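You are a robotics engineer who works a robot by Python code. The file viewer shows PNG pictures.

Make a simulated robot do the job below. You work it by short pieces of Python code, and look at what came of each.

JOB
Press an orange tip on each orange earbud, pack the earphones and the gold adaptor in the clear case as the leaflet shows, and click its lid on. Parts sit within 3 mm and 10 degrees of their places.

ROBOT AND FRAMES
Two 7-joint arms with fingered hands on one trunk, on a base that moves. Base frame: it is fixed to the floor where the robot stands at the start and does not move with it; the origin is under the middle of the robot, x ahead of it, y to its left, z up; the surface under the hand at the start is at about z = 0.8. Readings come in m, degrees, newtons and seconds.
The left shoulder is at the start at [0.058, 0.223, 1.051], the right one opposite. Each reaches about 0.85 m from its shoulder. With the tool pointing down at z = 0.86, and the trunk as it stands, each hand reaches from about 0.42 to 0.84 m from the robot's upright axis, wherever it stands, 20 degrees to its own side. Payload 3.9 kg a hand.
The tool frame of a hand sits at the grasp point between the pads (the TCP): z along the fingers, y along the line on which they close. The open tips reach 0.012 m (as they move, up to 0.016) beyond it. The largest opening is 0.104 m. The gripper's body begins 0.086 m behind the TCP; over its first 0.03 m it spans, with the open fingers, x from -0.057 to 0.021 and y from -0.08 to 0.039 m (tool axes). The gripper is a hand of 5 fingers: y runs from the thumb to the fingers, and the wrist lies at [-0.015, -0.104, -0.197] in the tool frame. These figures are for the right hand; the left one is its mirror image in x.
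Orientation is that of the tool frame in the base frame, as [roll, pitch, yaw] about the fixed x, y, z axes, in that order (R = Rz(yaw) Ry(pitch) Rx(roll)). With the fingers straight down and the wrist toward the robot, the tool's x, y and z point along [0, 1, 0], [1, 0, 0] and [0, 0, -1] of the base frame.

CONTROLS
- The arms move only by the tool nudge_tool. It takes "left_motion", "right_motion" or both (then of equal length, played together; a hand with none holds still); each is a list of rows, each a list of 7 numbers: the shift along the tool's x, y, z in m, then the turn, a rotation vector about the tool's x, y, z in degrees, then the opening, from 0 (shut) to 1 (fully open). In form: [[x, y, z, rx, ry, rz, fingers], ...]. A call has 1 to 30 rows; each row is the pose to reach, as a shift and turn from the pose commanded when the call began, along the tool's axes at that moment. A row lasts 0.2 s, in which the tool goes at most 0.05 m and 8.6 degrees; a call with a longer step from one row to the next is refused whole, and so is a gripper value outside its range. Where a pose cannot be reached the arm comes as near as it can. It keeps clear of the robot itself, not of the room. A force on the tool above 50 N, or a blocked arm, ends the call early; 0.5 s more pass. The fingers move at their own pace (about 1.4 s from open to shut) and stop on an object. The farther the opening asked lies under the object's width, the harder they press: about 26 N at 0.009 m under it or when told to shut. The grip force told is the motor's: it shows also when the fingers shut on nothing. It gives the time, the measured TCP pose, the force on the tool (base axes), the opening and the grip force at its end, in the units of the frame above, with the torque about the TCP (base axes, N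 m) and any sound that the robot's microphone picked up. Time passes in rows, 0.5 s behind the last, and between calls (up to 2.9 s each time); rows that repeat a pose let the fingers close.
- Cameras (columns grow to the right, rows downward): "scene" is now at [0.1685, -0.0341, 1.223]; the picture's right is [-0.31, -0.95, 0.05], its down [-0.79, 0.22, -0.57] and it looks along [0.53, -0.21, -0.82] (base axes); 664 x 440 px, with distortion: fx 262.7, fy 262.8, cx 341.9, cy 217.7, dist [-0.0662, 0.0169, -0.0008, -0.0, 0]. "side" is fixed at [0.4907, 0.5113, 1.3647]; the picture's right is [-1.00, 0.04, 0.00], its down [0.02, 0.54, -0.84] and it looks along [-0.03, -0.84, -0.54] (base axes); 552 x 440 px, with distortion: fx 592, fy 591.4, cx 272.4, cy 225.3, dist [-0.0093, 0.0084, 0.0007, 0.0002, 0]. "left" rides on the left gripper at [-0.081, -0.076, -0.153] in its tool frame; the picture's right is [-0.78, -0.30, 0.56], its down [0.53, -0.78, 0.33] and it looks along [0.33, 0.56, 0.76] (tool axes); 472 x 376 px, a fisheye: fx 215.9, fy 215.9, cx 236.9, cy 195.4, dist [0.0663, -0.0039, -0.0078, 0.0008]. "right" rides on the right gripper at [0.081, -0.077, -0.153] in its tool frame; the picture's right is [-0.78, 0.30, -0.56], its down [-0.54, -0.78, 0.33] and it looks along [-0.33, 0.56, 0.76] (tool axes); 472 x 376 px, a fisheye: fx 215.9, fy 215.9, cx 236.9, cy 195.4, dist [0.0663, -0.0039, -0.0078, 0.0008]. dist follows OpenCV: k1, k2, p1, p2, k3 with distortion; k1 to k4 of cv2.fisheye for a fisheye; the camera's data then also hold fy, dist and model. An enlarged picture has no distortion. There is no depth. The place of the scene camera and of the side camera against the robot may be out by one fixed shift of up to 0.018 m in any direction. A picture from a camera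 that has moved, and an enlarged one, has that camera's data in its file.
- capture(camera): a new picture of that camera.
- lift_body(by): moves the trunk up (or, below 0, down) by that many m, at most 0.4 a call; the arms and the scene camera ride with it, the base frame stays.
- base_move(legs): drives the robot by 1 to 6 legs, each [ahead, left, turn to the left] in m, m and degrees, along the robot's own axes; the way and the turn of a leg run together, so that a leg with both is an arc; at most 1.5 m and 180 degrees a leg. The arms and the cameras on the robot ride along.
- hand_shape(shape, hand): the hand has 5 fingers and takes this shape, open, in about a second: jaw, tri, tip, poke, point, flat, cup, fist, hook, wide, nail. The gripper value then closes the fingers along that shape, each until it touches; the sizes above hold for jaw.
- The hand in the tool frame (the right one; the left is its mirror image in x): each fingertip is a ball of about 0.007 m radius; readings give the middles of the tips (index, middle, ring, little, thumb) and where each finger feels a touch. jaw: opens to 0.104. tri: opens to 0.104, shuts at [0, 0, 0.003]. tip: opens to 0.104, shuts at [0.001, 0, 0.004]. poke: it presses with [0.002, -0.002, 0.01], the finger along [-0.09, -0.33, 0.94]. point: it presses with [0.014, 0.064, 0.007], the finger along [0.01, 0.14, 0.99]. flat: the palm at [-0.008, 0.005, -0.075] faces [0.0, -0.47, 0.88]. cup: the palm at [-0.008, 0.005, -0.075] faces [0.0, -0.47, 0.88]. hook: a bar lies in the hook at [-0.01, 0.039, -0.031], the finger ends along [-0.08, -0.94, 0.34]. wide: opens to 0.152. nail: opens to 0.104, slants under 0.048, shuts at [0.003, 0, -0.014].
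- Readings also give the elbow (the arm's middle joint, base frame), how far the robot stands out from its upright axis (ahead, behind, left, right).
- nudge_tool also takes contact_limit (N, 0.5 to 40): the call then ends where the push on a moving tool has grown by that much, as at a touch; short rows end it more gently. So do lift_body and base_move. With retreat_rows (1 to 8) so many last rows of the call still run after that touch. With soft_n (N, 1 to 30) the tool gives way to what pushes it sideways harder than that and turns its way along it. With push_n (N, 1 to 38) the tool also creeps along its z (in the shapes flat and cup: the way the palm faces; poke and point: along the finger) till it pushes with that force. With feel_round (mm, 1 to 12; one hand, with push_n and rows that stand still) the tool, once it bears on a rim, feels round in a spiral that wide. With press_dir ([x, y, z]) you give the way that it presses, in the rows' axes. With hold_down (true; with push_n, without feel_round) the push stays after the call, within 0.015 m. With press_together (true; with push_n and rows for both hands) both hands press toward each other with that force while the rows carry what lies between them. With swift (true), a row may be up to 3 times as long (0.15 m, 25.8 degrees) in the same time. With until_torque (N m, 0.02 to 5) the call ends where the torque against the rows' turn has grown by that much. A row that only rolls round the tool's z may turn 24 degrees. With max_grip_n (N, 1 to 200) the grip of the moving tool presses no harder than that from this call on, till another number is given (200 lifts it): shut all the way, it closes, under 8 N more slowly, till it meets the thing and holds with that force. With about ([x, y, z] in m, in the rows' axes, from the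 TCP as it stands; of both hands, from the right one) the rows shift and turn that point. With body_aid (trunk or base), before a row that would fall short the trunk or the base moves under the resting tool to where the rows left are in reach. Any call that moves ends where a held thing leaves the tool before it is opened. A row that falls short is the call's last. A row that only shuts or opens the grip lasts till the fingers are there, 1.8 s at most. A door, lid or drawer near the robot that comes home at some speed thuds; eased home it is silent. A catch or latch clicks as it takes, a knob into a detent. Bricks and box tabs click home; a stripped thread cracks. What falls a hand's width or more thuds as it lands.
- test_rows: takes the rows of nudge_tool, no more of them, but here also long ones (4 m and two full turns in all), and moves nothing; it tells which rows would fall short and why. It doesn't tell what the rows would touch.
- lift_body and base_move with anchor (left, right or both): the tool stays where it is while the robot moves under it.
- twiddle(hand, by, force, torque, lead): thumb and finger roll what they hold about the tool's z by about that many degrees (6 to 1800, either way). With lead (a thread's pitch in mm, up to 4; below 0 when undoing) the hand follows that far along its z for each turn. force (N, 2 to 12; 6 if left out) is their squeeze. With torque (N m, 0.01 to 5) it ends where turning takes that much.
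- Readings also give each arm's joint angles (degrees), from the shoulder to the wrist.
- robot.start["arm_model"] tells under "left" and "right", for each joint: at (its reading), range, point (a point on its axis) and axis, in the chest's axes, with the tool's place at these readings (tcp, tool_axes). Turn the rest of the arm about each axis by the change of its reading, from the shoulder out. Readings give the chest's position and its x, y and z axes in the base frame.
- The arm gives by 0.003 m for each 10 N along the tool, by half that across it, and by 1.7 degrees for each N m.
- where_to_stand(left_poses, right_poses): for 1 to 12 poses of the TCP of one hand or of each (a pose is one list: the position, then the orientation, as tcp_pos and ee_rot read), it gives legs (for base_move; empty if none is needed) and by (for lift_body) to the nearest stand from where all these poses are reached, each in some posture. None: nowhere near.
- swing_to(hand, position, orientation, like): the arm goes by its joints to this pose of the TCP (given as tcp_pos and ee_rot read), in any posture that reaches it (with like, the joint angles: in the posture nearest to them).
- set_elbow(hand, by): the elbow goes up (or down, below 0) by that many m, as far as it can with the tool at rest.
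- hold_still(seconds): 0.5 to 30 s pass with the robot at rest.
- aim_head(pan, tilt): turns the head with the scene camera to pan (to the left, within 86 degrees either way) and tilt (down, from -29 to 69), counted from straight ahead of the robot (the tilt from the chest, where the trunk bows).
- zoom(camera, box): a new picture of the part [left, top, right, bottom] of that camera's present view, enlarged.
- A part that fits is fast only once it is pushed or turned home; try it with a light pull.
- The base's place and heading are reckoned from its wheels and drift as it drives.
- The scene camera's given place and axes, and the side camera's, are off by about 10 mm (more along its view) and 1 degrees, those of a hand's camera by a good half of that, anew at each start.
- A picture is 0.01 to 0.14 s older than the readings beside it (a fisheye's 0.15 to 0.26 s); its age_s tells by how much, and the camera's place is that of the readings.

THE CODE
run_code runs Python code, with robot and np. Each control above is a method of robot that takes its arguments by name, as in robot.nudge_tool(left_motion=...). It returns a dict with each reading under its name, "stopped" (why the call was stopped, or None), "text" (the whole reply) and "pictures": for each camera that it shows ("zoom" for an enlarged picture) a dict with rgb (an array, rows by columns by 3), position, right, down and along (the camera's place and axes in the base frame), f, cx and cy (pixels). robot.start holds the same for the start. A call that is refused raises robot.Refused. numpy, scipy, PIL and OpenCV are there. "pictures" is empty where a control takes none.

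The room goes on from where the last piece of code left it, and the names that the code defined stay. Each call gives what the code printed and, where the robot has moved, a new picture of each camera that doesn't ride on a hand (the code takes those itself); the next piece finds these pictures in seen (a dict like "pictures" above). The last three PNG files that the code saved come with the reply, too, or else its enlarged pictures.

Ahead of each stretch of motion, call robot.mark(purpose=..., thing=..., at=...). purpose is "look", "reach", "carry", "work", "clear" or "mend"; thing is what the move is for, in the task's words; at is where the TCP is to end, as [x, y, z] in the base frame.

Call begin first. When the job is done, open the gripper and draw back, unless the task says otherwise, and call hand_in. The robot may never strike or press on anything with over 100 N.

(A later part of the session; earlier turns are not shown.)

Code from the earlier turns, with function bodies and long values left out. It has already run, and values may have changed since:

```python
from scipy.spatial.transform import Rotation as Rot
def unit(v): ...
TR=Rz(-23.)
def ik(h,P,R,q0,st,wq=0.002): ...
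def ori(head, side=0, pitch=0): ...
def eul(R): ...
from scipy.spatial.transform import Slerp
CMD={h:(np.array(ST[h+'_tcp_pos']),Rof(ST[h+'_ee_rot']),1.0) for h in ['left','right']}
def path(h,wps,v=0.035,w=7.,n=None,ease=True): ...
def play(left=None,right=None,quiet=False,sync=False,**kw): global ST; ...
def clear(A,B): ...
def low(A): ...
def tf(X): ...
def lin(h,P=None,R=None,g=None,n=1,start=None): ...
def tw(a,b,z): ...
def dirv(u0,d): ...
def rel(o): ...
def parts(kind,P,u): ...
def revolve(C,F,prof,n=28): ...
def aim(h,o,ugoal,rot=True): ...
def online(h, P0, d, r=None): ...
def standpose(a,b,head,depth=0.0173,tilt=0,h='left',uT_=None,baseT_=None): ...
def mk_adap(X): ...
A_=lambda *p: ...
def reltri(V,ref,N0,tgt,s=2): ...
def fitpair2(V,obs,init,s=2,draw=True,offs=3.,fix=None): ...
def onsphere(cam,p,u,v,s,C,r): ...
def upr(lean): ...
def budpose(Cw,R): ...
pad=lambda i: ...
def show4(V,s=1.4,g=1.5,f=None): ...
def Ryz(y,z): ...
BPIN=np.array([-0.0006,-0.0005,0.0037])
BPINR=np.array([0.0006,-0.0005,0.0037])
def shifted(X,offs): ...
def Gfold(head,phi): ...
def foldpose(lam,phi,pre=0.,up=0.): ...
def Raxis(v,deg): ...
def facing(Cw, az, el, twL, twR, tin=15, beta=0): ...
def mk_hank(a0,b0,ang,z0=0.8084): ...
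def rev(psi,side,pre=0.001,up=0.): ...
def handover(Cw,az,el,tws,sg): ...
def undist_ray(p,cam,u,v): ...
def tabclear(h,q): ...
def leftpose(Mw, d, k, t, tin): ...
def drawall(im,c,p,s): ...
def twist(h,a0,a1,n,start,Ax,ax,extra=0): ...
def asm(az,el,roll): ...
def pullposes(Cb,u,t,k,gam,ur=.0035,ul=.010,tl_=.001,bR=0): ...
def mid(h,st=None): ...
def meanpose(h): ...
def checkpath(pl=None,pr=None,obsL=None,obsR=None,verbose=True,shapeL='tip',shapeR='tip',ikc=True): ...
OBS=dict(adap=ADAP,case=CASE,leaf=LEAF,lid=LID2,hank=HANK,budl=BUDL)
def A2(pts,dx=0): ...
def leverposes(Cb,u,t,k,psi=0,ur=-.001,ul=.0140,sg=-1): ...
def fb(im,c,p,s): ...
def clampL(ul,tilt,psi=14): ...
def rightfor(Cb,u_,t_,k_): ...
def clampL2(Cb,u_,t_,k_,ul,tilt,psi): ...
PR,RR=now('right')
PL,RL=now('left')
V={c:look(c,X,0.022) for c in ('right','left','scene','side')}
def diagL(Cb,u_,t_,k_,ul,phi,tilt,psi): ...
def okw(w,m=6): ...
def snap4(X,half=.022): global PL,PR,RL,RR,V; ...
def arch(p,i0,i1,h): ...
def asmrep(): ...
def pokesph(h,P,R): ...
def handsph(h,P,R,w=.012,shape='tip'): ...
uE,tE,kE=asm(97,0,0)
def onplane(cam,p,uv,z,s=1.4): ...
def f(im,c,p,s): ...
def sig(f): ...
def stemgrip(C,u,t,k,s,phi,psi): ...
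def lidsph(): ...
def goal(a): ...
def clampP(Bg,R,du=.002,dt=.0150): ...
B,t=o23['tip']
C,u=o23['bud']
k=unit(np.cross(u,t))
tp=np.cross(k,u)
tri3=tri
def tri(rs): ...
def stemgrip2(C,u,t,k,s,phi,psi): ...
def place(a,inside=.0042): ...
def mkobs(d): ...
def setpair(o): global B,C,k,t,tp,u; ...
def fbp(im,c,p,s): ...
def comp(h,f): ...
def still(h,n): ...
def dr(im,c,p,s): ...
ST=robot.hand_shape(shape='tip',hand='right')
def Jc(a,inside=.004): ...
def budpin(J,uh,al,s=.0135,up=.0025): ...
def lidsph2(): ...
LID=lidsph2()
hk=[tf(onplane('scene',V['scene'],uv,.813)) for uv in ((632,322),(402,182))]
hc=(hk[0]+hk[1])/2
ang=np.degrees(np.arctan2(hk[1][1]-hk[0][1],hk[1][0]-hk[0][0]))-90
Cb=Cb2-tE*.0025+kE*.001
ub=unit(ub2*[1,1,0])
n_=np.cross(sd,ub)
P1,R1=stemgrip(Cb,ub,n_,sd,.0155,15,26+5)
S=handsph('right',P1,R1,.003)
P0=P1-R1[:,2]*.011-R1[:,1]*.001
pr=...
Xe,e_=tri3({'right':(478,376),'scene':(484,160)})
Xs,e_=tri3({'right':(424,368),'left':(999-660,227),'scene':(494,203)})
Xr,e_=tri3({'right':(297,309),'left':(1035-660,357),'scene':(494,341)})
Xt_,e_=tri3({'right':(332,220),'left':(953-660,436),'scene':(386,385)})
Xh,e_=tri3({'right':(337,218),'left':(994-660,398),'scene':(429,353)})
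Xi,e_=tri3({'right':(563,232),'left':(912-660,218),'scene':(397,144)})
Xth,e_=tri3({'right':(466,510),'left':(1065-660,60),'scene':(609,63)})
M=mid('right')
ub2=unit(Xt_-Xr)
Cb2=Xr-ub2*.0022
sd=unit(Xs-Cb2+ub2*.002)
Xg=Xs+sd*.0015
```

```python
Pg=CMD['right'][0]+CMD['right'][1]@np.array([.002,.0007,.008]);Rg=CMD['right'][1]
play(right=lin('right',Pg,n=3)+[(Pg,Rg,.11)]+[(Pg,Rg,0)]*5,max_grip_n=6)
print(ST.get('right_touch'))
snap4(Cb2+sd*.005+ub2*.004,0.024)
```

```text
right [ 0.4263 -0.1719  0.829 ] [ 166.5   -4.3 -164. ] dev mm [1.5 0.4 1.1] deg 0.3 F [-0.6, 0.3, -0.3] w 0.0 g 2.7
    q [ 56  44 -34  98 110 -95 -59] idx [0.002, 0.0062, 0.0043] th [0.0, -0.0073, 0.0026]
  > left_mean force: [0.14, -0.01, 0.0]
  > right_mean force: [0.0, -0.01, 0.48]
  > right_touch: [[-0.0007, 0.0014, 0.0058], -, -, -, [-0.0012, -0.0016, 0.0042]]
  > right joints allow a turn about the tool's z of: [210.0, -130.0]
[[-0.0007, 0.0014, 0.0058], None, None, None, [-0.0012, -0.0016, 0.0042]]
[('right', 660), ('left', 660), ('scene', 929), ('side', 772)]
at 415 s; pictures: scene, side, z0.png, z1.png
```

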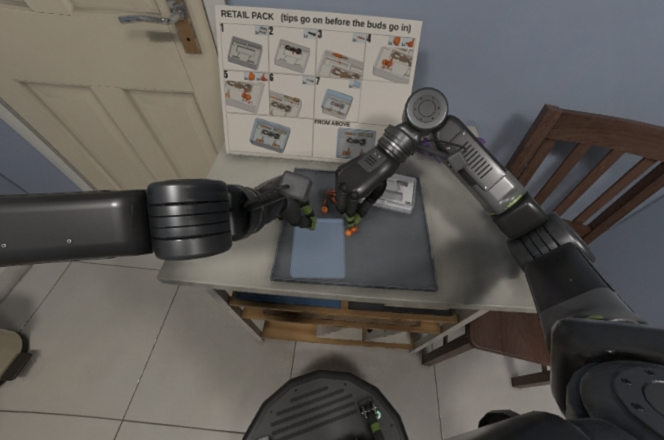

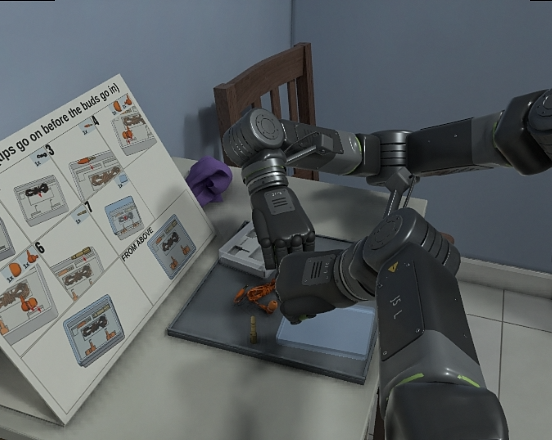

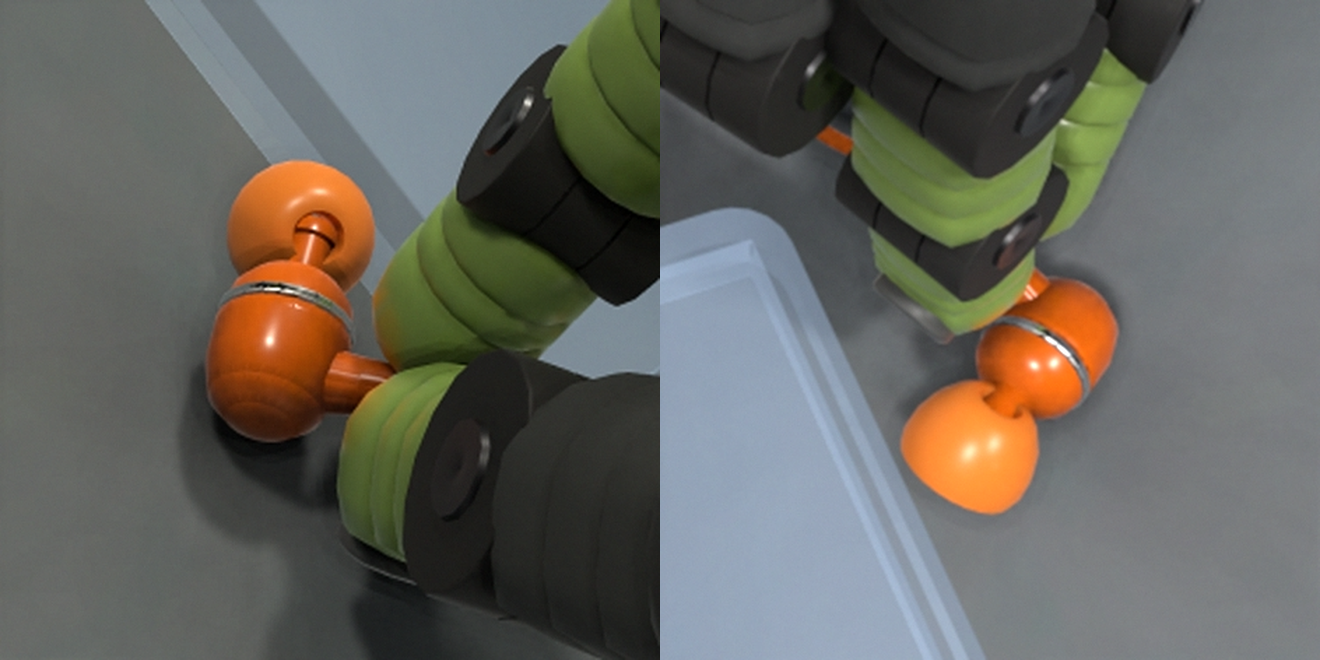

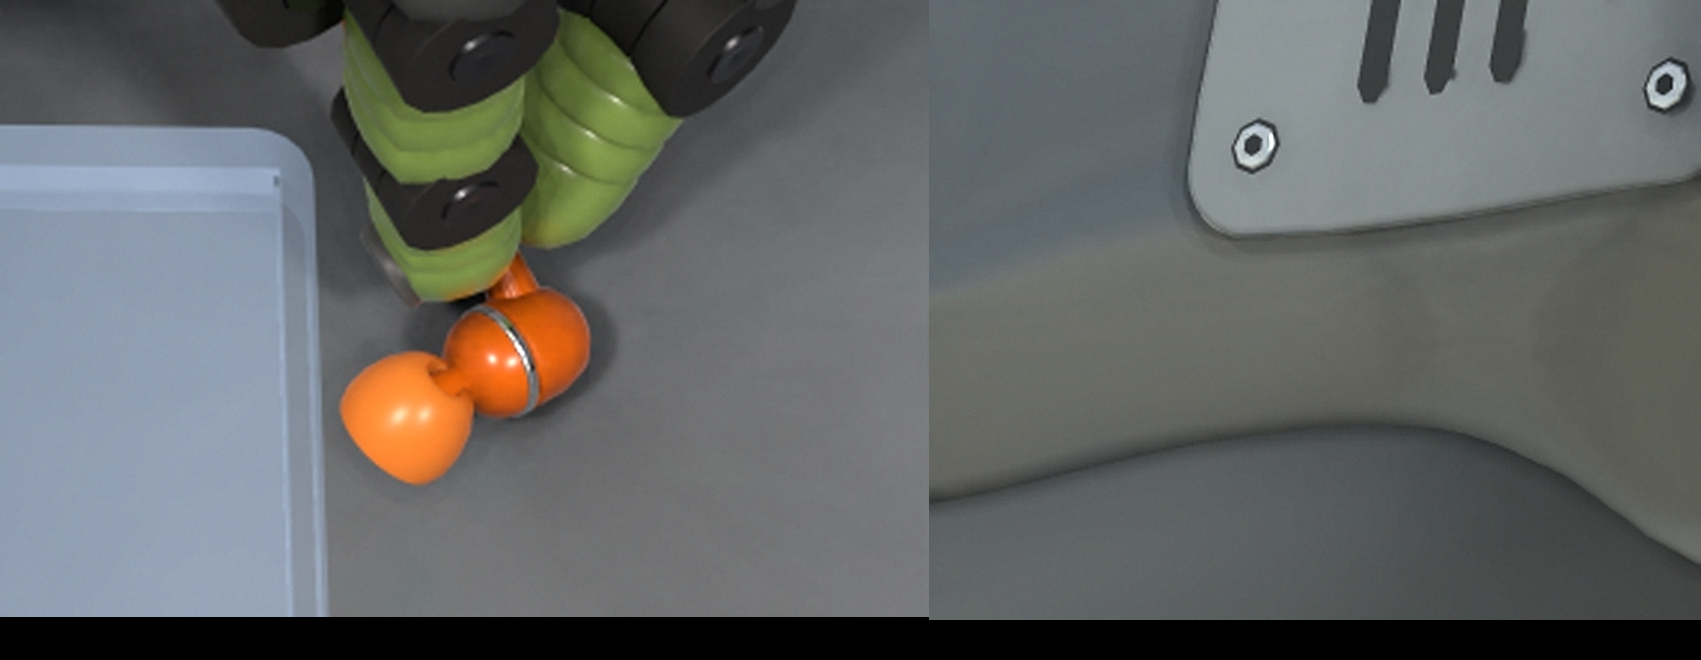

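```python
obs=mkobs({('tip','right'):{'sil':[(227,232),(236,196),(262,169),(300,159),(338,170),(364,197),(375,232),(368,265),(350,290),(238,272)],'hole':(318,235)},
('bud','right'):{'body':[(206,375),(210,335),(222,298),(245,270),(285,259),(320,270),(345,295),(355,330),(320,415),(280,440),(240,433),(215,408)],'ring':[(223,297),(250,288),(285,290),(320,301),(348,322)]},
('tip','left'):{'sil':[(901,440),(912,412),(940,388),(972,379),(1035,420),(1039,450),(1028,488),(1000,513),(965,508),(930,487),(908,463)],'hole':(1005,402)},
('bud','left'):{'body':[(976,360),(984,332),(1055,278),(1085,283),(1108,302),(1119,333),(1110,365),(1088,398),(1065,414),(1035,417),(985,382)],'ring':[(1000,319),(1030,325),(1060,345),(1080,372),(1085,395)]},
('tip','scene'):{'sil':[(341,408),(352,380),(378,359),(410,351),(440,357),(473,405),(468,440),(448,472),(418,485),(385,472),(355,443)],'hole':(449,378)},
('bud','scene'):{'body':[(443,355),(452,325),(475,305),(540,288),(570,297),(588,325),(588,360),(565,390),(535,412),(505,418),(478,410)],'ring':[(480,308),(505,325),(525,355),(533,385),(527,410)]}})
o32=fitpair2(V,obs,{'tip':(Xt_-unit(Xh-Xt_)*.004-tE*.002,unit(Xh-Xt_)),'bud':(Cb2-tE*.002,ub2)},s=1.4);o32=fitpair2(V,obs,o32,s=1.4);setpair(o32)
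F_=np.c_[u,tp,k];print('tip centre',np.round(F_.T@(B+t*.00435-C)*1e3,2))
def tri4(r_,l_,s_): 
    X,e_=tri3({'right':r_,'left':(l_[0]-660,l_[1]),'scene':s_});return X
Xt_=tri4((301,233),(971,446),(408,417));Xh=tri4((318,235),(1005,402),(449,378));Xr=tri4((286,325),(1038,360),(500,361));Xc=tri4((270,380),(1064,333),(535,341))
for nm,X in (('tip',Xt_),('hole',Xh),('ring',Xr),('back',Xc)): print(nm,np.round(tf(X),1))
```

```text
rms 1.11 offsets [[2.6, -1.0], [1.2, 0.3], [0.5, -0.3], [0.0, 0.0]] scale % [ 2.7 -2.5]
rms 1.11 offsets [[2.5, -1.3], [1.2, 0.7], [0.3, -0.0], [-0.0, -0.0]] scale % [ 2.7 -2.6]
B [-52.  -35.7  -1. ] t [ 0.282 -0.552  0.785] C [-42.9 -47.3   1.7] u [-0.628  0.772  0.097] kink 121.8 B in (u,tp,k) [14.42 -4.12 -0.38]
tip centre [12.13 -0.42 -0.38]
tip [-52.1 -37.2   3.4]
hole [-50.4 -40.4   8. ]
ring [-45.5 -45.4   4.6]
back [-42.4 -48.9   3.5]
at 415 s; pictures: none, as the robot has not moved
```

```python
Jn=B+t*.00435
ub_=uE*np.cos(np.radians(-20))+tE*np.sin(np.radians(-20));tb=np.cross(kE,ub_)
Q=np.c_[ub_,tb,kE]@np.c_[u,tp,k].T;print(np.degrees(Rot.from_matrix(Q).magnitude()))
Jg=Jc(-42,.0125)+tE*.0045
Pn,Rn=CMD['right'][:2];P2,R2=Jg+Q@(Pn-Jn),Q@Rn
pr=path('right',[(Pn+tE*.008-uE*.001,Rn,None),(Pn+tE*.018+uE*.002,Slerp([0,1],Rot.from_matrix([Rn,R2]))(.3).as_matrix(),None),(P2,R2,0)],v=.008,w=6)
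checkpath(None,pr,OBS,OBS)
for P_,R_,_ in pr: print(np.round(tf(P_+R_@Rn.T@(Jn-Pn)),1),end=' ')
print(np.round(TR.T@R2[:,2],2))
```

```text
42.566623957633894
10 rows {'r-adap': (54.3, 9), 'r-case': (38.4, 0), 'r-leaf': (100.1, 0), 'r-lid': (7.8, 0), 'r-hank': (18.1, 0), 'r-budl': (24.0, 9), 'r-low': (12.5, 0), 'r-ikerr': (-0.0, 9), 'r-margin': (30.1, 0), 'r-tab': (77.0, 0), 'hands': (11.3, 9)} {'left': [100, 25, -94, 123, 47, -61, 105], 'right': [94, 51, -81, 107, 104, -74, -13]}
[-50.6 -39.    8.5] [-50.4 -38.5  13.3] [-50.1 -36.9  17.7] [-49.7 -34.8  19.3] [-49.2 -32.4  18.8] [-48.3 -29.4  18.2] [-47.3 -26.   17.6] [-46.1 -22.2  16.9] [-44.8 -18.3  16. ] [-43.5 -14.3  15.1] [-0.19 -0.22 -0.95]
at 415 s; pictures: none, as the robot has not moved
```

```python
play(right=pr+[pr[-1]]*2)
snap4(Jg-uE*.004,0.022)
```

```text
right [ 0.4365 -0.1549  0.8442] [-167.3  -11.6  159. ] dev mm [ 1.1 -1.2 -0.5] deg 0.4 F [0.1, 0.4, -0.6] w 0.0 g 6.0
    q [ 68  42 -46 107  90 -95 -10] idx [0.0024, 0.0039, 0.0037] th [-0.0001, -0.0037, 0.0028]
  > left_mean force: [-0.41, -0.14, 0.0]
  > right_mean force: [0.43, -0.17, -0.32]
  > right joints allow a turn about the tool's z of: [200.0, -150.0]
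[('right', 660), ('left', 660), ('scene', 929), ('side', 772)]
at 420 s; pictures: scene, side, z0.png, z1.png
```

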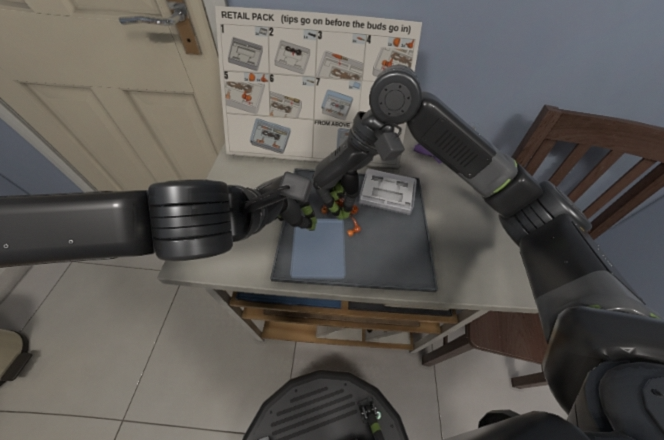

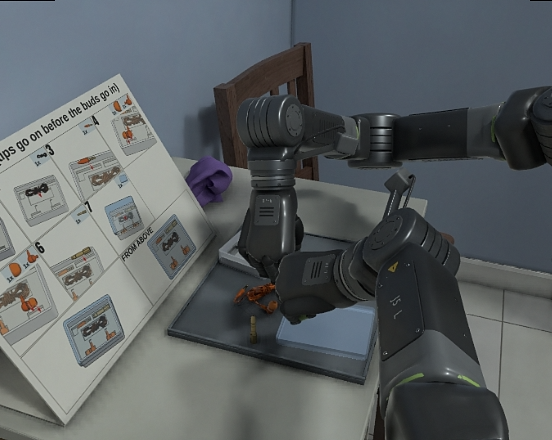

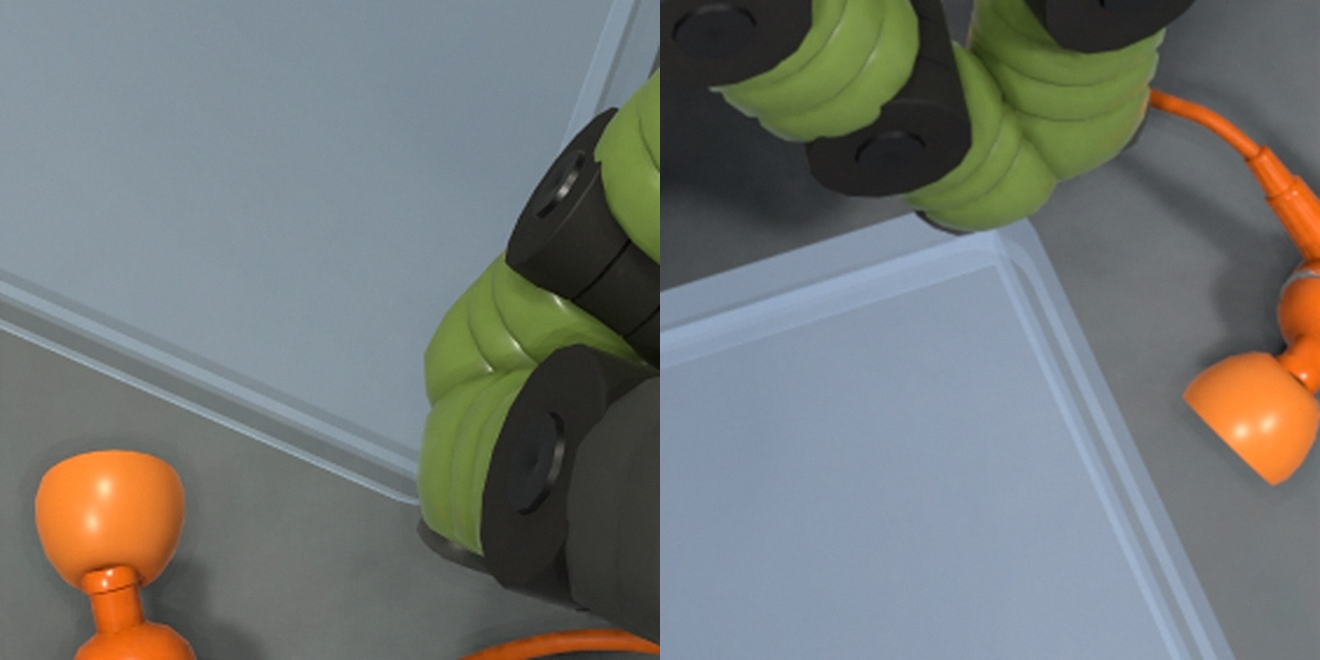

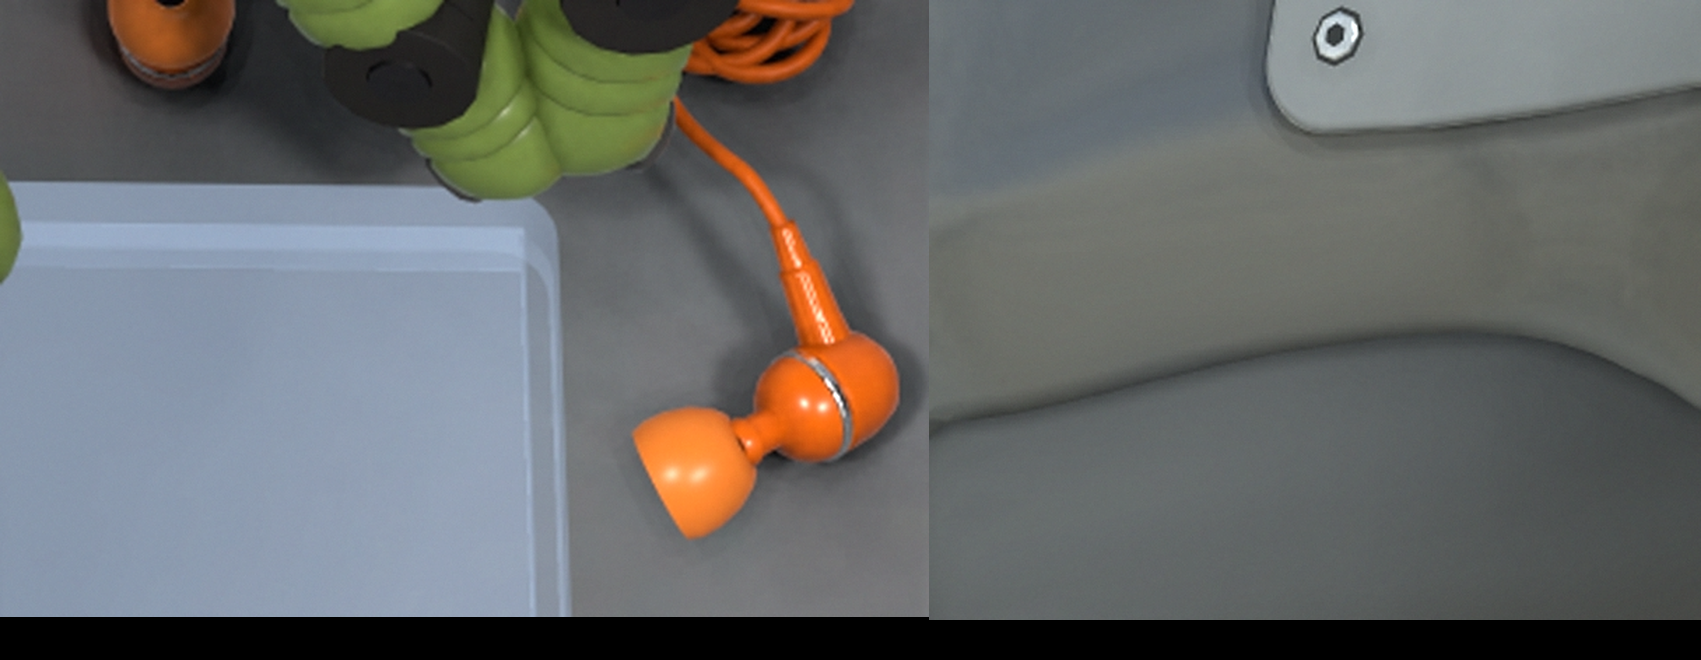

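```python
Xl,e_=tri3({'right':(111,581),'left':(1300-660,375),'scene':(745,440)});print(np.round(tf(Xl),1),e_)
snap4(Xl,0.02)
```

```text
[-49.1 -45.3   6.6] [-2.3  0.7 -1.3 -0.9 -0.6 -0.5]
[('right', 660), ('left', 660), ('scene', 929), ('side', 772)]
at 423 s; pictures: z0.png, z1.png
```

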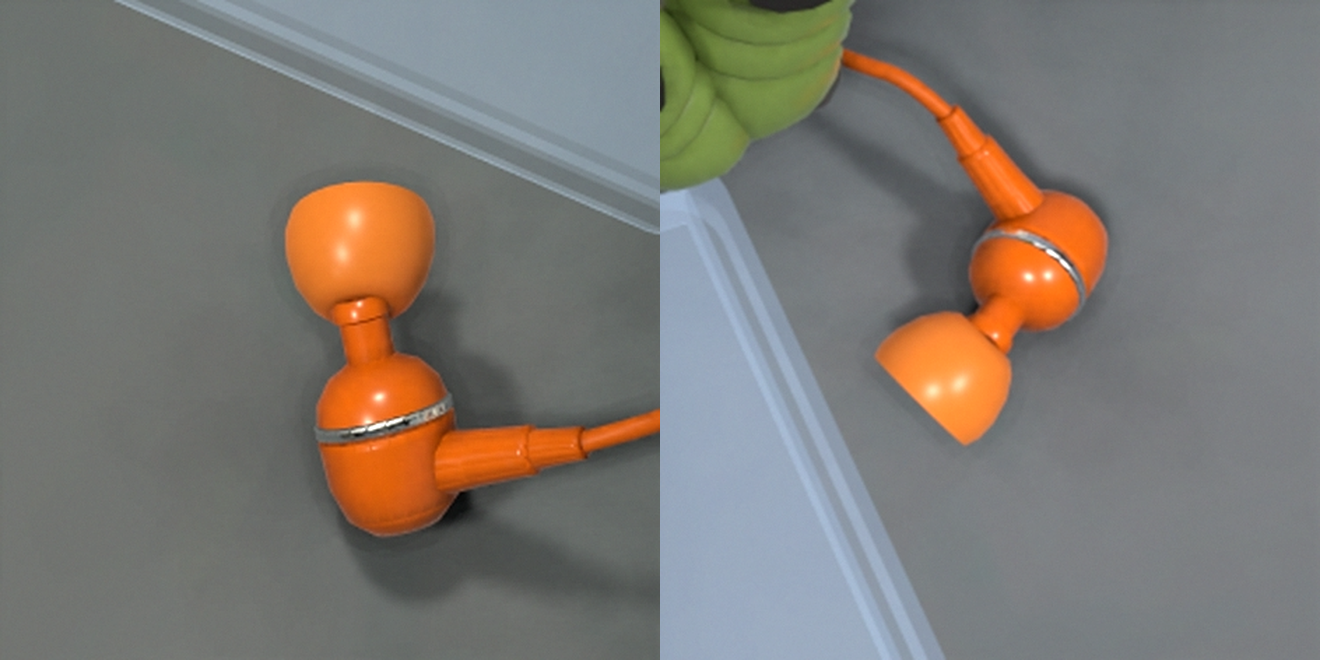

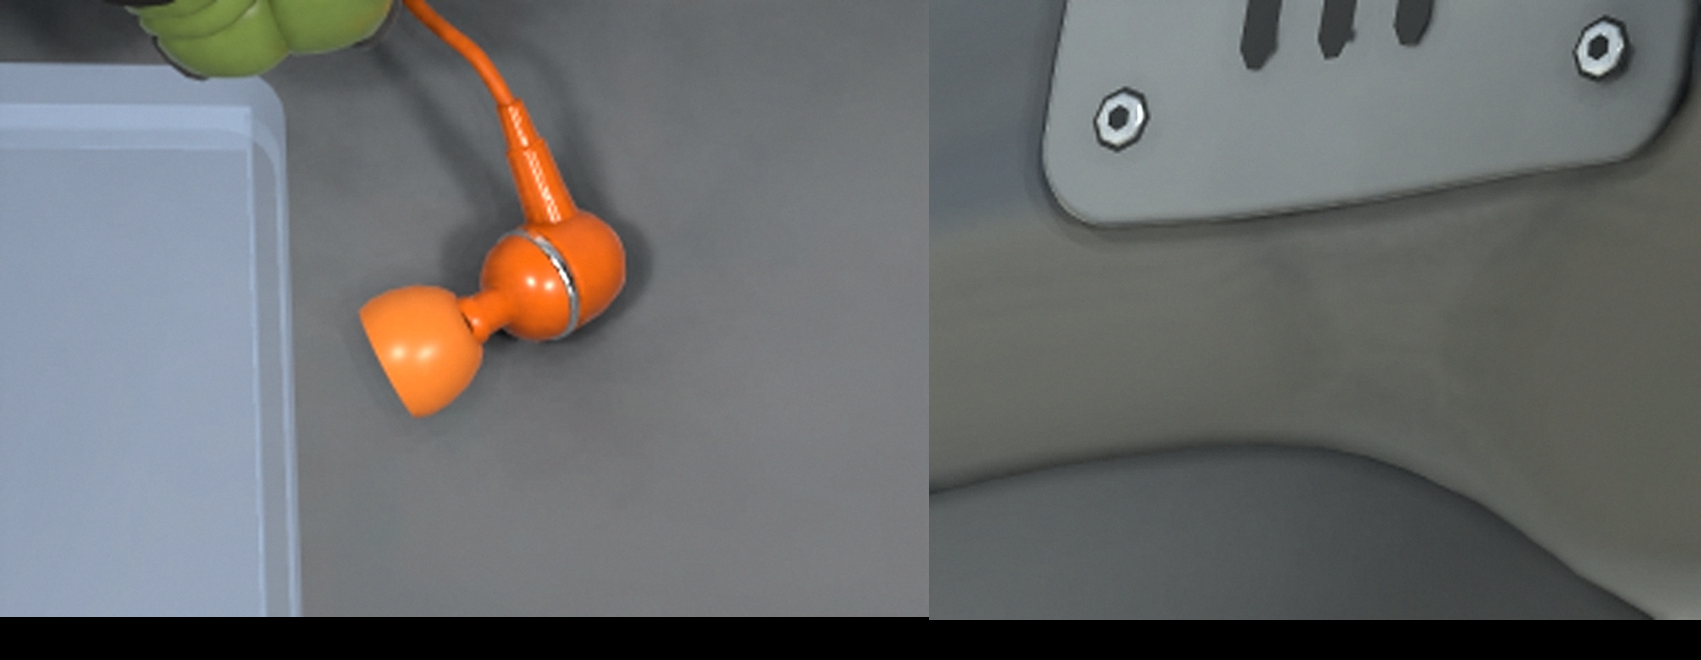

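```python
obs=mkobs({('tip','right'):{'sil':[(285,240),(290,207),(315,187),(360,181),(405,187),(430,207),(436,240),(428,275),(410,302),(392,318),(330,322),(305,295),(290,268)]},
('bud','right'):{'body':[(315,430),(320,392),(338,366),(400,353),(430,365),(450,395),(455,425),(448,510),(420,531),(385,536),(350,520),(328,485)],'ring':[(320,437),(355,432),(390,422),(425,412),(450,400)],'lip':[(333,305),(334,322),(387,300),(388,314)]},
('tip','left'):{'sil':[(875,355),(890,332),(920,315),(950,310),(975,320),(1010,362),(1010,390),(995,420),(966,445),(920,402)]},
('bud','left'):{'body':[(969,272),(976,243),(1050,190),(1075,195),(1098,215),(1109,245),(1100,280),(1085,305),(1065,325),(1040,331),(978,298)],'ring':[(985,237),(1015,234),(1048,252),(1073,278),(1081,303)]},
('tip','scene'):{'sil':[(359,315),(375,296),(405,286),(435,287),(458,300),(483,350),(472,382),(448,406),(418,417),(388,367)]},
('bud','scene'):{'body':[(481,280),(490,250),(515,231),(580,210),(605,219),(622,243),(625,275),(605,308),(575,332),(545,341),(520,335)],'ring':[(520,233),(548,247),(568,275),(575,305),(566,333)]}})
u0=TR@unit(np.array([-.55,.8,.2]))
o33=fitpair2(V,obs,{'tip':(tw(-52,-36,.8145),-u0*[1,1,0]/np.linalg.norm(u0[:2])),'bud':(tw(-41,-53,.8145),u0)},s=1.4);o33=fitpair2(V,obs,o33,s=1.4);setpair(o33)
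print('top in bud frame',np.round(np.c_[u,tp,k].T@(B+t*.0087-C)*1e3,2))
Xe,e_=tri3({'right':(585,442),'left':(950-660,113),'scene':(510,104)});print('end',np.round(tf(Xe),1),e_)
Xc,e_=tri3({'right':(388,470),'left':(1056-660,245),'scene':(570,265)});print('back centre',np.round(tf(Xc),1),e_,'stem',np.round(TR.T@unit(Xe-Xc),2))
```

```text
rms 1.13 offsets [[2.1, -1.4], [1.6, -0.1], [0.8, -0.7], [0.0, -0.0]] scale % [ 3.3 -1.5]
rms 1.13 offsets [[2.0, -1.5], [1.5, 0.3], [0.6, -0.3], [-0.0, 0.0]] scale % [ 3.2 -1.6]
B [-51.9 -38.    0.1] t [ 0.452 -0.815  0.363] C [-40.6 -53.3   1.6] u [-0.685  0.719  0.119] kink 148.4 B in (u,tp,k) [18.51 -4.32  0.43]
top in bud frame [11.1   0.24  0.43]
end [-30.1 -46.9  15.2] [-2.2  0.7 -1.2 -0.9 -0.7 -0.5]
back centre [-40.9 -54.5   4.9] [-1.9  0.6 -1.3 -0.7 -0.4 -0.4] stem [0.64 0.46 0.61]
at 423 s; pictures: none, as the robot has not moved
```

```python
def Rfrom(dt,dw,tw_):
    # rotation taking tool direction dt (in the x-z plane) to world dw; twist 0: tool y horizontal, fingers pointing down
    yw=unit(np.cross([0,0,1.],dw));ew=np.cross(dw,yw);best=None
    for s_ in (1,-1):
        W=np.c_[dw,yw*s_,ew*s_];Tt=np.c_[dt,[0,1,0],np.cross(dt,[0,1,0])];R=W@Tt.T
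        if best is None or R[2,2]<best[2,2]: best=R
    return Raxis(dw,tw_)@best
def dirw(az,el): return TR@np.array([np.cos(np.radians(az))*np.cos(np.radians(el)),np.sin(np.radians(az))*np.cos(np.radians(el)),np.sin(np.radians(el))])
def d2(a): return np.array([np.cos(np.radians(a)),0,np.sin(np.radians(a))])
Cw=tw(-20,-25,.862)
qR0=np.array([57,44,-34,97,110,-96,-59.]);qL0=np.array([100,25,-94,123,47,-61,105.])
import time;t0_=time.time();out=[]
for aL in (0,15):
 for az in (150,170,190,210,230):
  for el in (-20,0,20):
    d=dirw(az,el);Rl_=[];Rr_=[]
    for twR in (-60,-45,-30,-15,0,15,30,45,60):
        R=Rfrom(d2(33),d,twR);P=Cw-d*.001-R@(BPINR+[0,0,.003]);S=handsph('right',P,R,.009)
        if low(S)>4 and min(clear(S,OBS[n_])[0] for n_ in OBS)>4: Rr_.append((twR,P,R,S))
        R=Rfrom(d2(aL),-d,twR);P=Cw+d*.010-R@(BPIN+[0,0,.003]);S=handsph('left',P,R,.010)
        if low(S)>4 and min(clear(S,OBS[n_])[0] for n_ in OBS)>4: Rl_.append((twR,P,R,S))
    for r in Rr_:
        for l in Rl_:
            ang=np.degrees(np.arccos(abs(r[2][:,1]@l[2][:,1])))
            if ang<55: continue
            c=clear(r[3],l[3])
            if c[0]>0: out.append((c,aL,az,el,r[0],l[0],round(ang),r,l))
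out.sort(key=lambda x:-x[0][0]);print(len(out),time.time()-t0_)
n_=0
for o_ in out[:80]:
    r,l=o_[-2:];q1,e1,_,m1=ik('right',r[1],r[2],qR0,ST);q2,e2,_,m2=ik('left',l[1],l[2],qL0,ST)
    if e1<.5 and e2<.5 and min(m1,m2)>3 and min(tabclear('right',q1),tabclear('left',q2))>15:
        print(o_[:7],round(m1),round(m2),tabclear('right',q1),tabclear('left',q2),np.round(TR.T@r[2][:,2],2),np.round(TR.T@l[2][:,2],2));n_+=1
        if n_>14: break
```

```text
code291:24: RuntimeWarning: invalid value encountered in arccos
  ang=np.degrees(np.arccos(abs(r[2][:,1]@l[2][:,1])))
295 4.87880277633667
((np.float64(4.2), 15, 15), 15, 150, -20, 15, 60, 75) 29 11 136 177 [-0.31 -0.07 -0.95] [ 0.77  0.52 -0.37]
((np.float64(4.2), 15, 15), 15, 150, -20, 30, 45, 75) 30 20 188 200 [-0.44 -0.23 -0.87] [ 0.75  0.35 -0.55]
((np.float64(4.2), 15, 15), 15, 150, -20, 45, 30, 75) 26 25 208 210 [-0.56 -0.36 -0.74] [ 0.7   0.15 -0.7 ]
((np.float64(4.2), 15, 15), 15, 150, -20, 60, 15, 75) 20 27 216 205 [-0.68 -0.44 -0.58] [ 0.61 -0.06 -0.79]
((np.float64(4.2), 15, 15), 15, 150, 0, 15, 60, 75) 37 5 106 205 [-0.58  0.08 -0.81] [ 0.64  0.6  -0.48]
((np.float64(4.2), 15, 15), 15, 150, 0, 30, 45, 75) 31 11 151 230 [-0.68 -0.09 -0.73] [ 0.57  0.46 -0.68]
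((np.float64(4.2), 15, 15), 15, 150, 0, 45, 30, 75) 25 17 188 240 [-0.77 -0.24 -0.59] [ 0.47  0.29 -0.84]
((np.float64(4.2), 15, 15), 15, 150, 0, 60, 15, 75) 17 19 185 235 [-0.83 -0.36 -0.42] [ 0.35  0.09 -0.93]
((np.float64(4.2), 15, 15), 15, 150, 20, 45, 30, 75) 19 3 147 229 [-0.92 -0.16 -0.37] [ 0.2   0.44 -0.87]
((np.float64(4.2), 15, 15), 15, 150, 20, 60, 15, 75) 10 7 132 211 [-0.93 -0.3  -0.21] [ 0.06  0.25 -0.97]
((np.float64(4.2), 15, 15), 15, 170, -20, 30, 45, 75) 30 12 191 200 [-0.33 -0.37 -0.87] [ 0.59  0.59 -0.55]
((np.float64(4.2), 15, 15), 15, 170, -20, 45, 30, 75) 26 21 211 210 [-0.41 -0.53 -0.74] [ 0.61  0.38 -0.7 ]
((np.float64(4.2), 15, 15), 15, 170, -20, 60, 15, 75) 20 29 218 205 [-0.49 -0.65 -0.58] [ 0.6   0.15 -0.79]
((np.float64(4.2), 15, 15), 15, 170, 0, 30, 45, 75) 26 6 175 230 [-0.61 -0.32 -0.73] [ 0.37  0.63 -0.68]
((np.float64(4.2), 15, 15), 15, 170, 0, 45, 30, 75) 21 15 200 240 [-0.64 -0.49 -0.59] [ 0.34  0.43 -0.84]
at 423 s; pictures: none, as the robot has not moved
```

```python
hk=OBS['hank']
Tm=B+t*.0025;print(np.round(tf(Tm),1))
qL=np.array(ST['left_joint angles']);qR=np.array(ST['right_joint angles'])
for hd in (-4,2):
  for sd_ in (-5,5,15):
    R=ori(hd,sd_,0);P=np.r_[Tm[:2],.8084+.0098]-R@BPIN;S=handsph('left',P,R,.017)
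    q,e,_,m=ik('left',P,R,qL,ST);print(hd,sd_,round(e,1),round(m),q.round(),'low',low(S),'lid',clear(S,LID),clear(handsph('left',P,R,.011),LID)[0],'hank',clear(S,hk)[0],'budl',clear(S,OBS['budl'])[0])
Cb=C.copy();Cb[2]=.8142;ub=unit(u*[1,1,0]);print('u az',np.degrees(np.arctan2(*(TR.T@ub)[[1,0]])))
for hd in (12,20):
  for sd_ in (25,33,40):
    R=ori(hd,sd_,0);P=Cb+tE*.004-R@BPINR;S=handsph('right',P,R,.017)
    q,e,_,m=ik('right',P,R,np.array([52,51,-37,135,54,-92,54.]),ST);print(hd,sd_,round(e,1),round(m),tabclear('right',q),'low',low(S),'lid',clear(S,LID)[0],'hank',clear(S,hk),'case',clear(S,OBS['case'])[0])
```

```text
[-50.8 -40.1   1. ]
-4 -5 0.0 16 [ 105.   -7. -100.  102.   56.  -85.  111.] low 2.6 lid (np.float64(1.3), 0, 64) 1.9 hank 22.4 budl 30.6
-4 5 0.0 10 [ 108.  -13. -101.   95.   62.  -91.  105.] low 2.8 lid (np.float64(1.2), 0, 64) 1.8 hank 21.4 budl 34.8
-4 15 0.0 4 [ 108.  -19. -102.   88.   65.  -97.   98.] low 2.9 lid (np.float64(1.2), 0, 64) 1.8 hank 20.1 budl 39.4
2 -5 0.0 14 [ 106.   -9. -101.  101.   58.  -88.  117.] low 2.6 lid (np.float64(-0.3), 0, 64) 0.7 hank 23.8 budl 33.0
2 5 0.0 8 [ 108.  -15. -102.   93.   64.  -93.  110.] low 2.8 lid (np.float64(-0.3), 0, 64) 0.6 hank 22.7 budl 36.2
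2 15 0.0 2 [ 108.  -21. -102.   84.   67.  -99.  102.] low 2.9 lid (np.float64(-0.3), 0, 64) 0.6 hank 21.0 budl 39.9
u az 133.6391823736939
12 25 0.0 11 84 low 2.5 lid 12.4 hank (np.float64(11.7), 2, 6) case 4.6
12 33 0.0 14 67 low 2.4 lid 12.4 hank (np.float64(10.7), 3, 6) case 0.9
12 40 0.0 17 28 low 2.4 lid 12.3 hank (np.float64(9.7), 3, 6) case -5.5
20 25 0.0 15 77 low 2.5 lid 10.6 hank (np.float64(12.8), 2, 6) case 3.1
20 33 0.0 19 55 low 2.4 lid 10.5 hank (np.float64(11.4), 3, 6) case -0.7
20 40 0.0 22 26 low 2.4 lid 10.5 hank (np.float64(9.0), 43, 8) case -8.4
at 423 s; pictures: none, as the robot has not moved
```

```python
RLt=ori(-2,-3,0);PLt=np.r_[Tm[:2],.8084+.0098]-RLt@BPIN
RRs=ori(20,28,0);PRs=tw(-62,-118,.868)
pr=path('right',[(CMD['right'][0]+tE*.016-uE*.025,None,None),(PRs,RRs,.17)],v=.02,n=14)
pl=[CMD['left']]*3+path('left',[(PLt+tE*.030+uE*.008,ori(-5,-8,0),.15),(PLt+tE*.010,RLt,.15)],v=.02,n=11)
w=checkpath(pl,pr,OBS,OBS)
```

```text
14 rows {'l-adap': (41.9, 4), 'l-case': (54.9, 13), 'l-leaf': (161.4, 13), 'l-lid': (2.8, 13), 'l-hank': (26.5, 13), 'l-budl': (38.2, 13), 'l-low': (12.7, 13), 'l-ikerr': (-0.0, 13), 'l-margin': (14.4, 13), 'l-tab': (168.0, 2), 'r-adap': (67.2, 0), 'r-case': (44.2, 11), 'r-leaf': (130.2, 0), 'r-lid': (21.3, 0), 'r-hank': (33.6, 0), 'r-budl': (35.2, 0), 'r-low': (31.6, 0), 'r-ikerr': (-0.0, 13), 'r-margin': (10.5, 13), 'r-tab': (140.0, 0), 'hands': (3.7, 11)} {'left': [109, -9, -100, 100, 60, -87, 112], 'right': [69, 92, -63, 133, 99, -43, 26]}
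at 423 s; pictures: none, as the robot has not moved
```

```python
RRs=ori(32,30,0);PRs=tw(-55,-132,.870)
pr=path('right',[(CMD['right'][0]+tE*.016-uE*.028,None,None),(PRs,RRs,.17)],v=.02,n=12)
w=checkpath(pl,pr,OBS,OBS)
assert w['hands'][0]>12
robot.mark(purpose='reach',thing='orange tip',at=[float(x) for x in PLt])
play(left=pl+[pl[-1]]*2,right=pr,max_grip_n=8)
snap4(Tm+tE*.005,0.024);show4(V,f=fbp)
```

```text
14 rows {'l-adap': (41.9, 4), 'l-case': (54.9, 13), 'l-leaf': (161.4, 13), 'l-lid': (2.8, 13), 'l-hank': (26.5, 13), 'l-budl': (38.2, 13), 'l-low': (12.7, 13), 'l-ikerr': (-0.0, 13), 'l-margin': (14.4, 13), 'l-tab': (168.0, 2), 'r-adap': (67.2, 0), 'r-case': (41.6, 11), 'r-leaf': (129.9, 0), 'r-lid': (20.6, 0), 'r-hank': (33.1, 0), 'r-budl': (34.6, 0), 'r-low': (31.0, 0), 'r-ikerr': (-0.0, 13), 'r-margin': (19.8, 13), 'r-tab': (139.0, 0), 'hands': (23.4, 0)} {'left': [109, -9, -100, 100, 60, -87, 112], 'right': [59, 90, -53, 124, 117, -50, 1]}
left [ 0.4109 -0.1619  0.8305] [-179.9    3.1   87.6] dev mm [ 0.5 -0.8 -1.4] deg 0.4 F [-1.4, -0.1, 0.7] w 0.0135 g 0.0
    q [102  -7 -94 101  54 -93 108] idx [-0.0008, 0.0142, 0.004] th [-0.0001, -0.0167, 0.003]
right [ 0.3732 -0.2459  0.8701] [-180.   -29.5  122. ] dev mm [ 3.1 -1.1  0.1] deg 0.5 F [0.4, -0.4, -0.2] w 0.0188 g 0.1
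    q [ 31  88 -23 125 115 -51   3] idx [0.0008, 0.0156, 0.0037] th [0.0002, -0.0168, 0.0029]
  > left_mean force: [0.21, -0.1, 0.41]
  > right_mean force: [0.28, 0.26, 0.02]
  > left joints allow a turn about the tool's z of: [180.0, -50.0]
  > right joints allow a turn about the tool's z of: [180.0, -180.0]
[('right', 660), ('left', 660), ('scene', 929), ('side', 772)]
[('right', 660), ('left', 660), ('scene', 929), ('side', 772)]
at 427 s; pictures: scene, side, z0.png, z1.png
```

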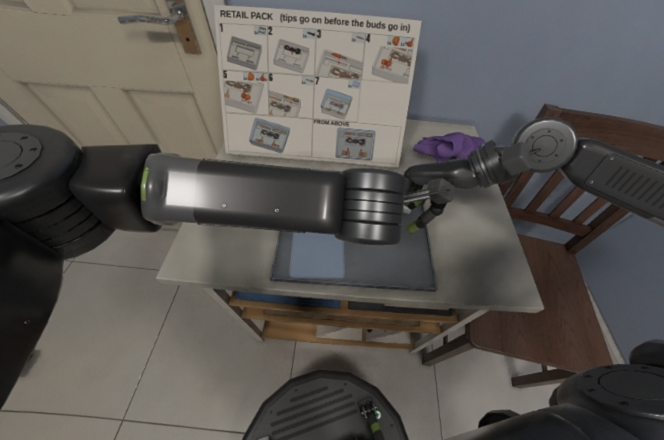

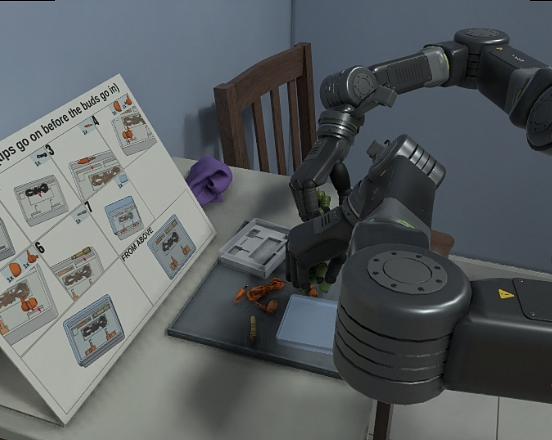

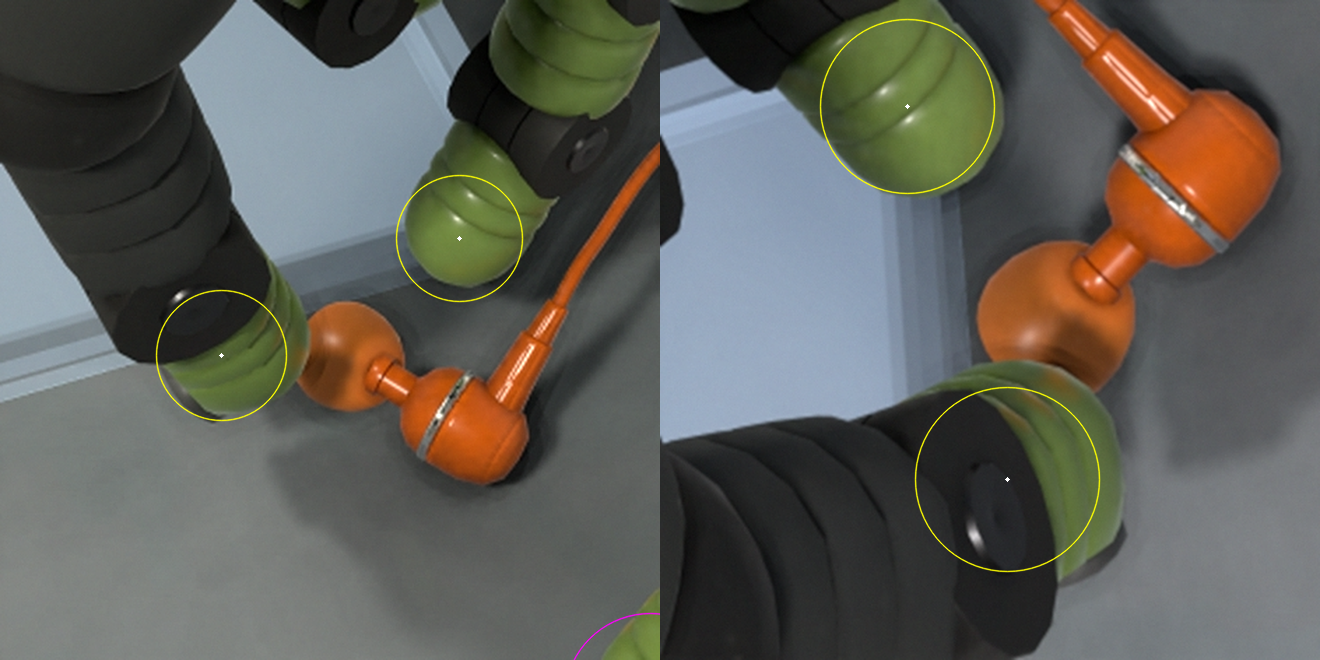

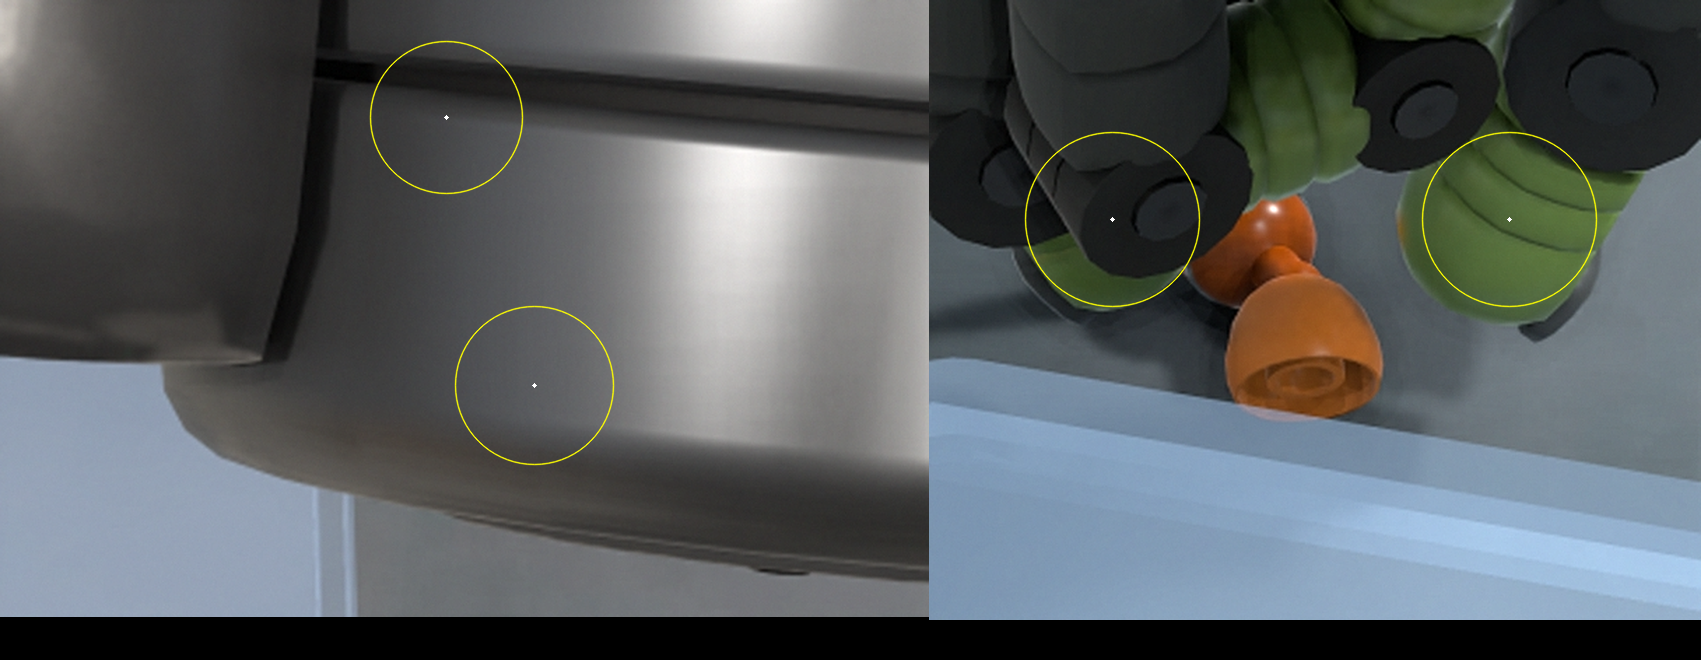

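```python
def T(**d):
    X,e_=tri3({c:(uv[0]-{'left':660,'side':929}.get(c,0),uv[1]) for c,uv in d.items()});print(np.round(tf(X),1),e_);return X
Xt_=T(right=(352,356),left=(1056,320),side=(1304,352))
Xh=T(right=(384,377),left=(1096,280),side=(1297,282))
Xi=T(right=(465,228),left=(912,105),side=(1110,220))
Xth=T(right=(240,346),left=(1025,462),side=(1497,228))
M=(Xi+Xth)/2;print('mid',np.round(tf(M),1),np.round(tf(mid('left')),1))
tt=unit(Xh-Xt_);print('t',np.round(TR.T@tt,2),np.linalg.norm(Xh-Xt_))
Xw=Xt_-tt*.0007
print('tool',np.round(RL.T@(Xw-M)*1e3,1),'t in tool',np.round(RL.T@tt,2))
```

```text
[-49.4 -41.7   1.2] [-0.9  1.3 -1.  -0.6 -0.4 -0.3]
[-47.3 -46.9   3.6] [-0.9  1.1 -0.8 -0.7 -0.3 -0.2]
[-34.9 -36.4  14.1] [-0.3  0.9 -0.7 -0.3 -0.2 -0.2]
[-63.  -46.7  14. ] [-0.5  1.2 -0.9 -0.2 -0.5 -0.3]
mid [-49.  -41.6  14. ] [-49.9 -41.7  14.3]
t [ 0.36 -0.84  0.4 ] 0.006080492839588809
tool [ 1.4 -0.5 13. ] t in tool [-0.94  0.04 -0.35]
at 427 s; pictures: none, as the robot has not moved
```

```python
Pg=CMD['left'][0]+CMD['left'][1]@np.array([.0012,-.0004,.0098])
play(left=lin('left',Pg,n=4)+[(Pg,RLt,.15)]+[(Pg,RLt,0)]*5,max_grip_n=8)
snap4(Xt_,0.024)
```

```text
left [ 0.4099 -0.1621  0.8221] [-179.9    3.1   87.6] dev mm [-0.1 -1.7  0.1] deg 0.4 F [0.2, -0.2, 1.9] w 0.0056 g 4.8
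    q [ 98  -7 -93 101  51 -95 106] idx [-0.0007, 0.0101, 0.0032] th [-0.0005, -0.0097, 0.0025]
  > left_mean force: [-0.06, -0.27, 1.19]
  > left_touch: [[0.0003, 0.0057, 0.006], -, -, -, [0.001, -0.005, 0.0059]]
  > right_mean force: [0.15, -0.09, 0.12]
  > left joints allow a turn about the tool's z of: [180.0, -50.0]
[('right', 660), ('left', 660), ('scene', 929), ('side', 772)]
at 430 s; pictures: scene, side, z0.png, z1.png
```

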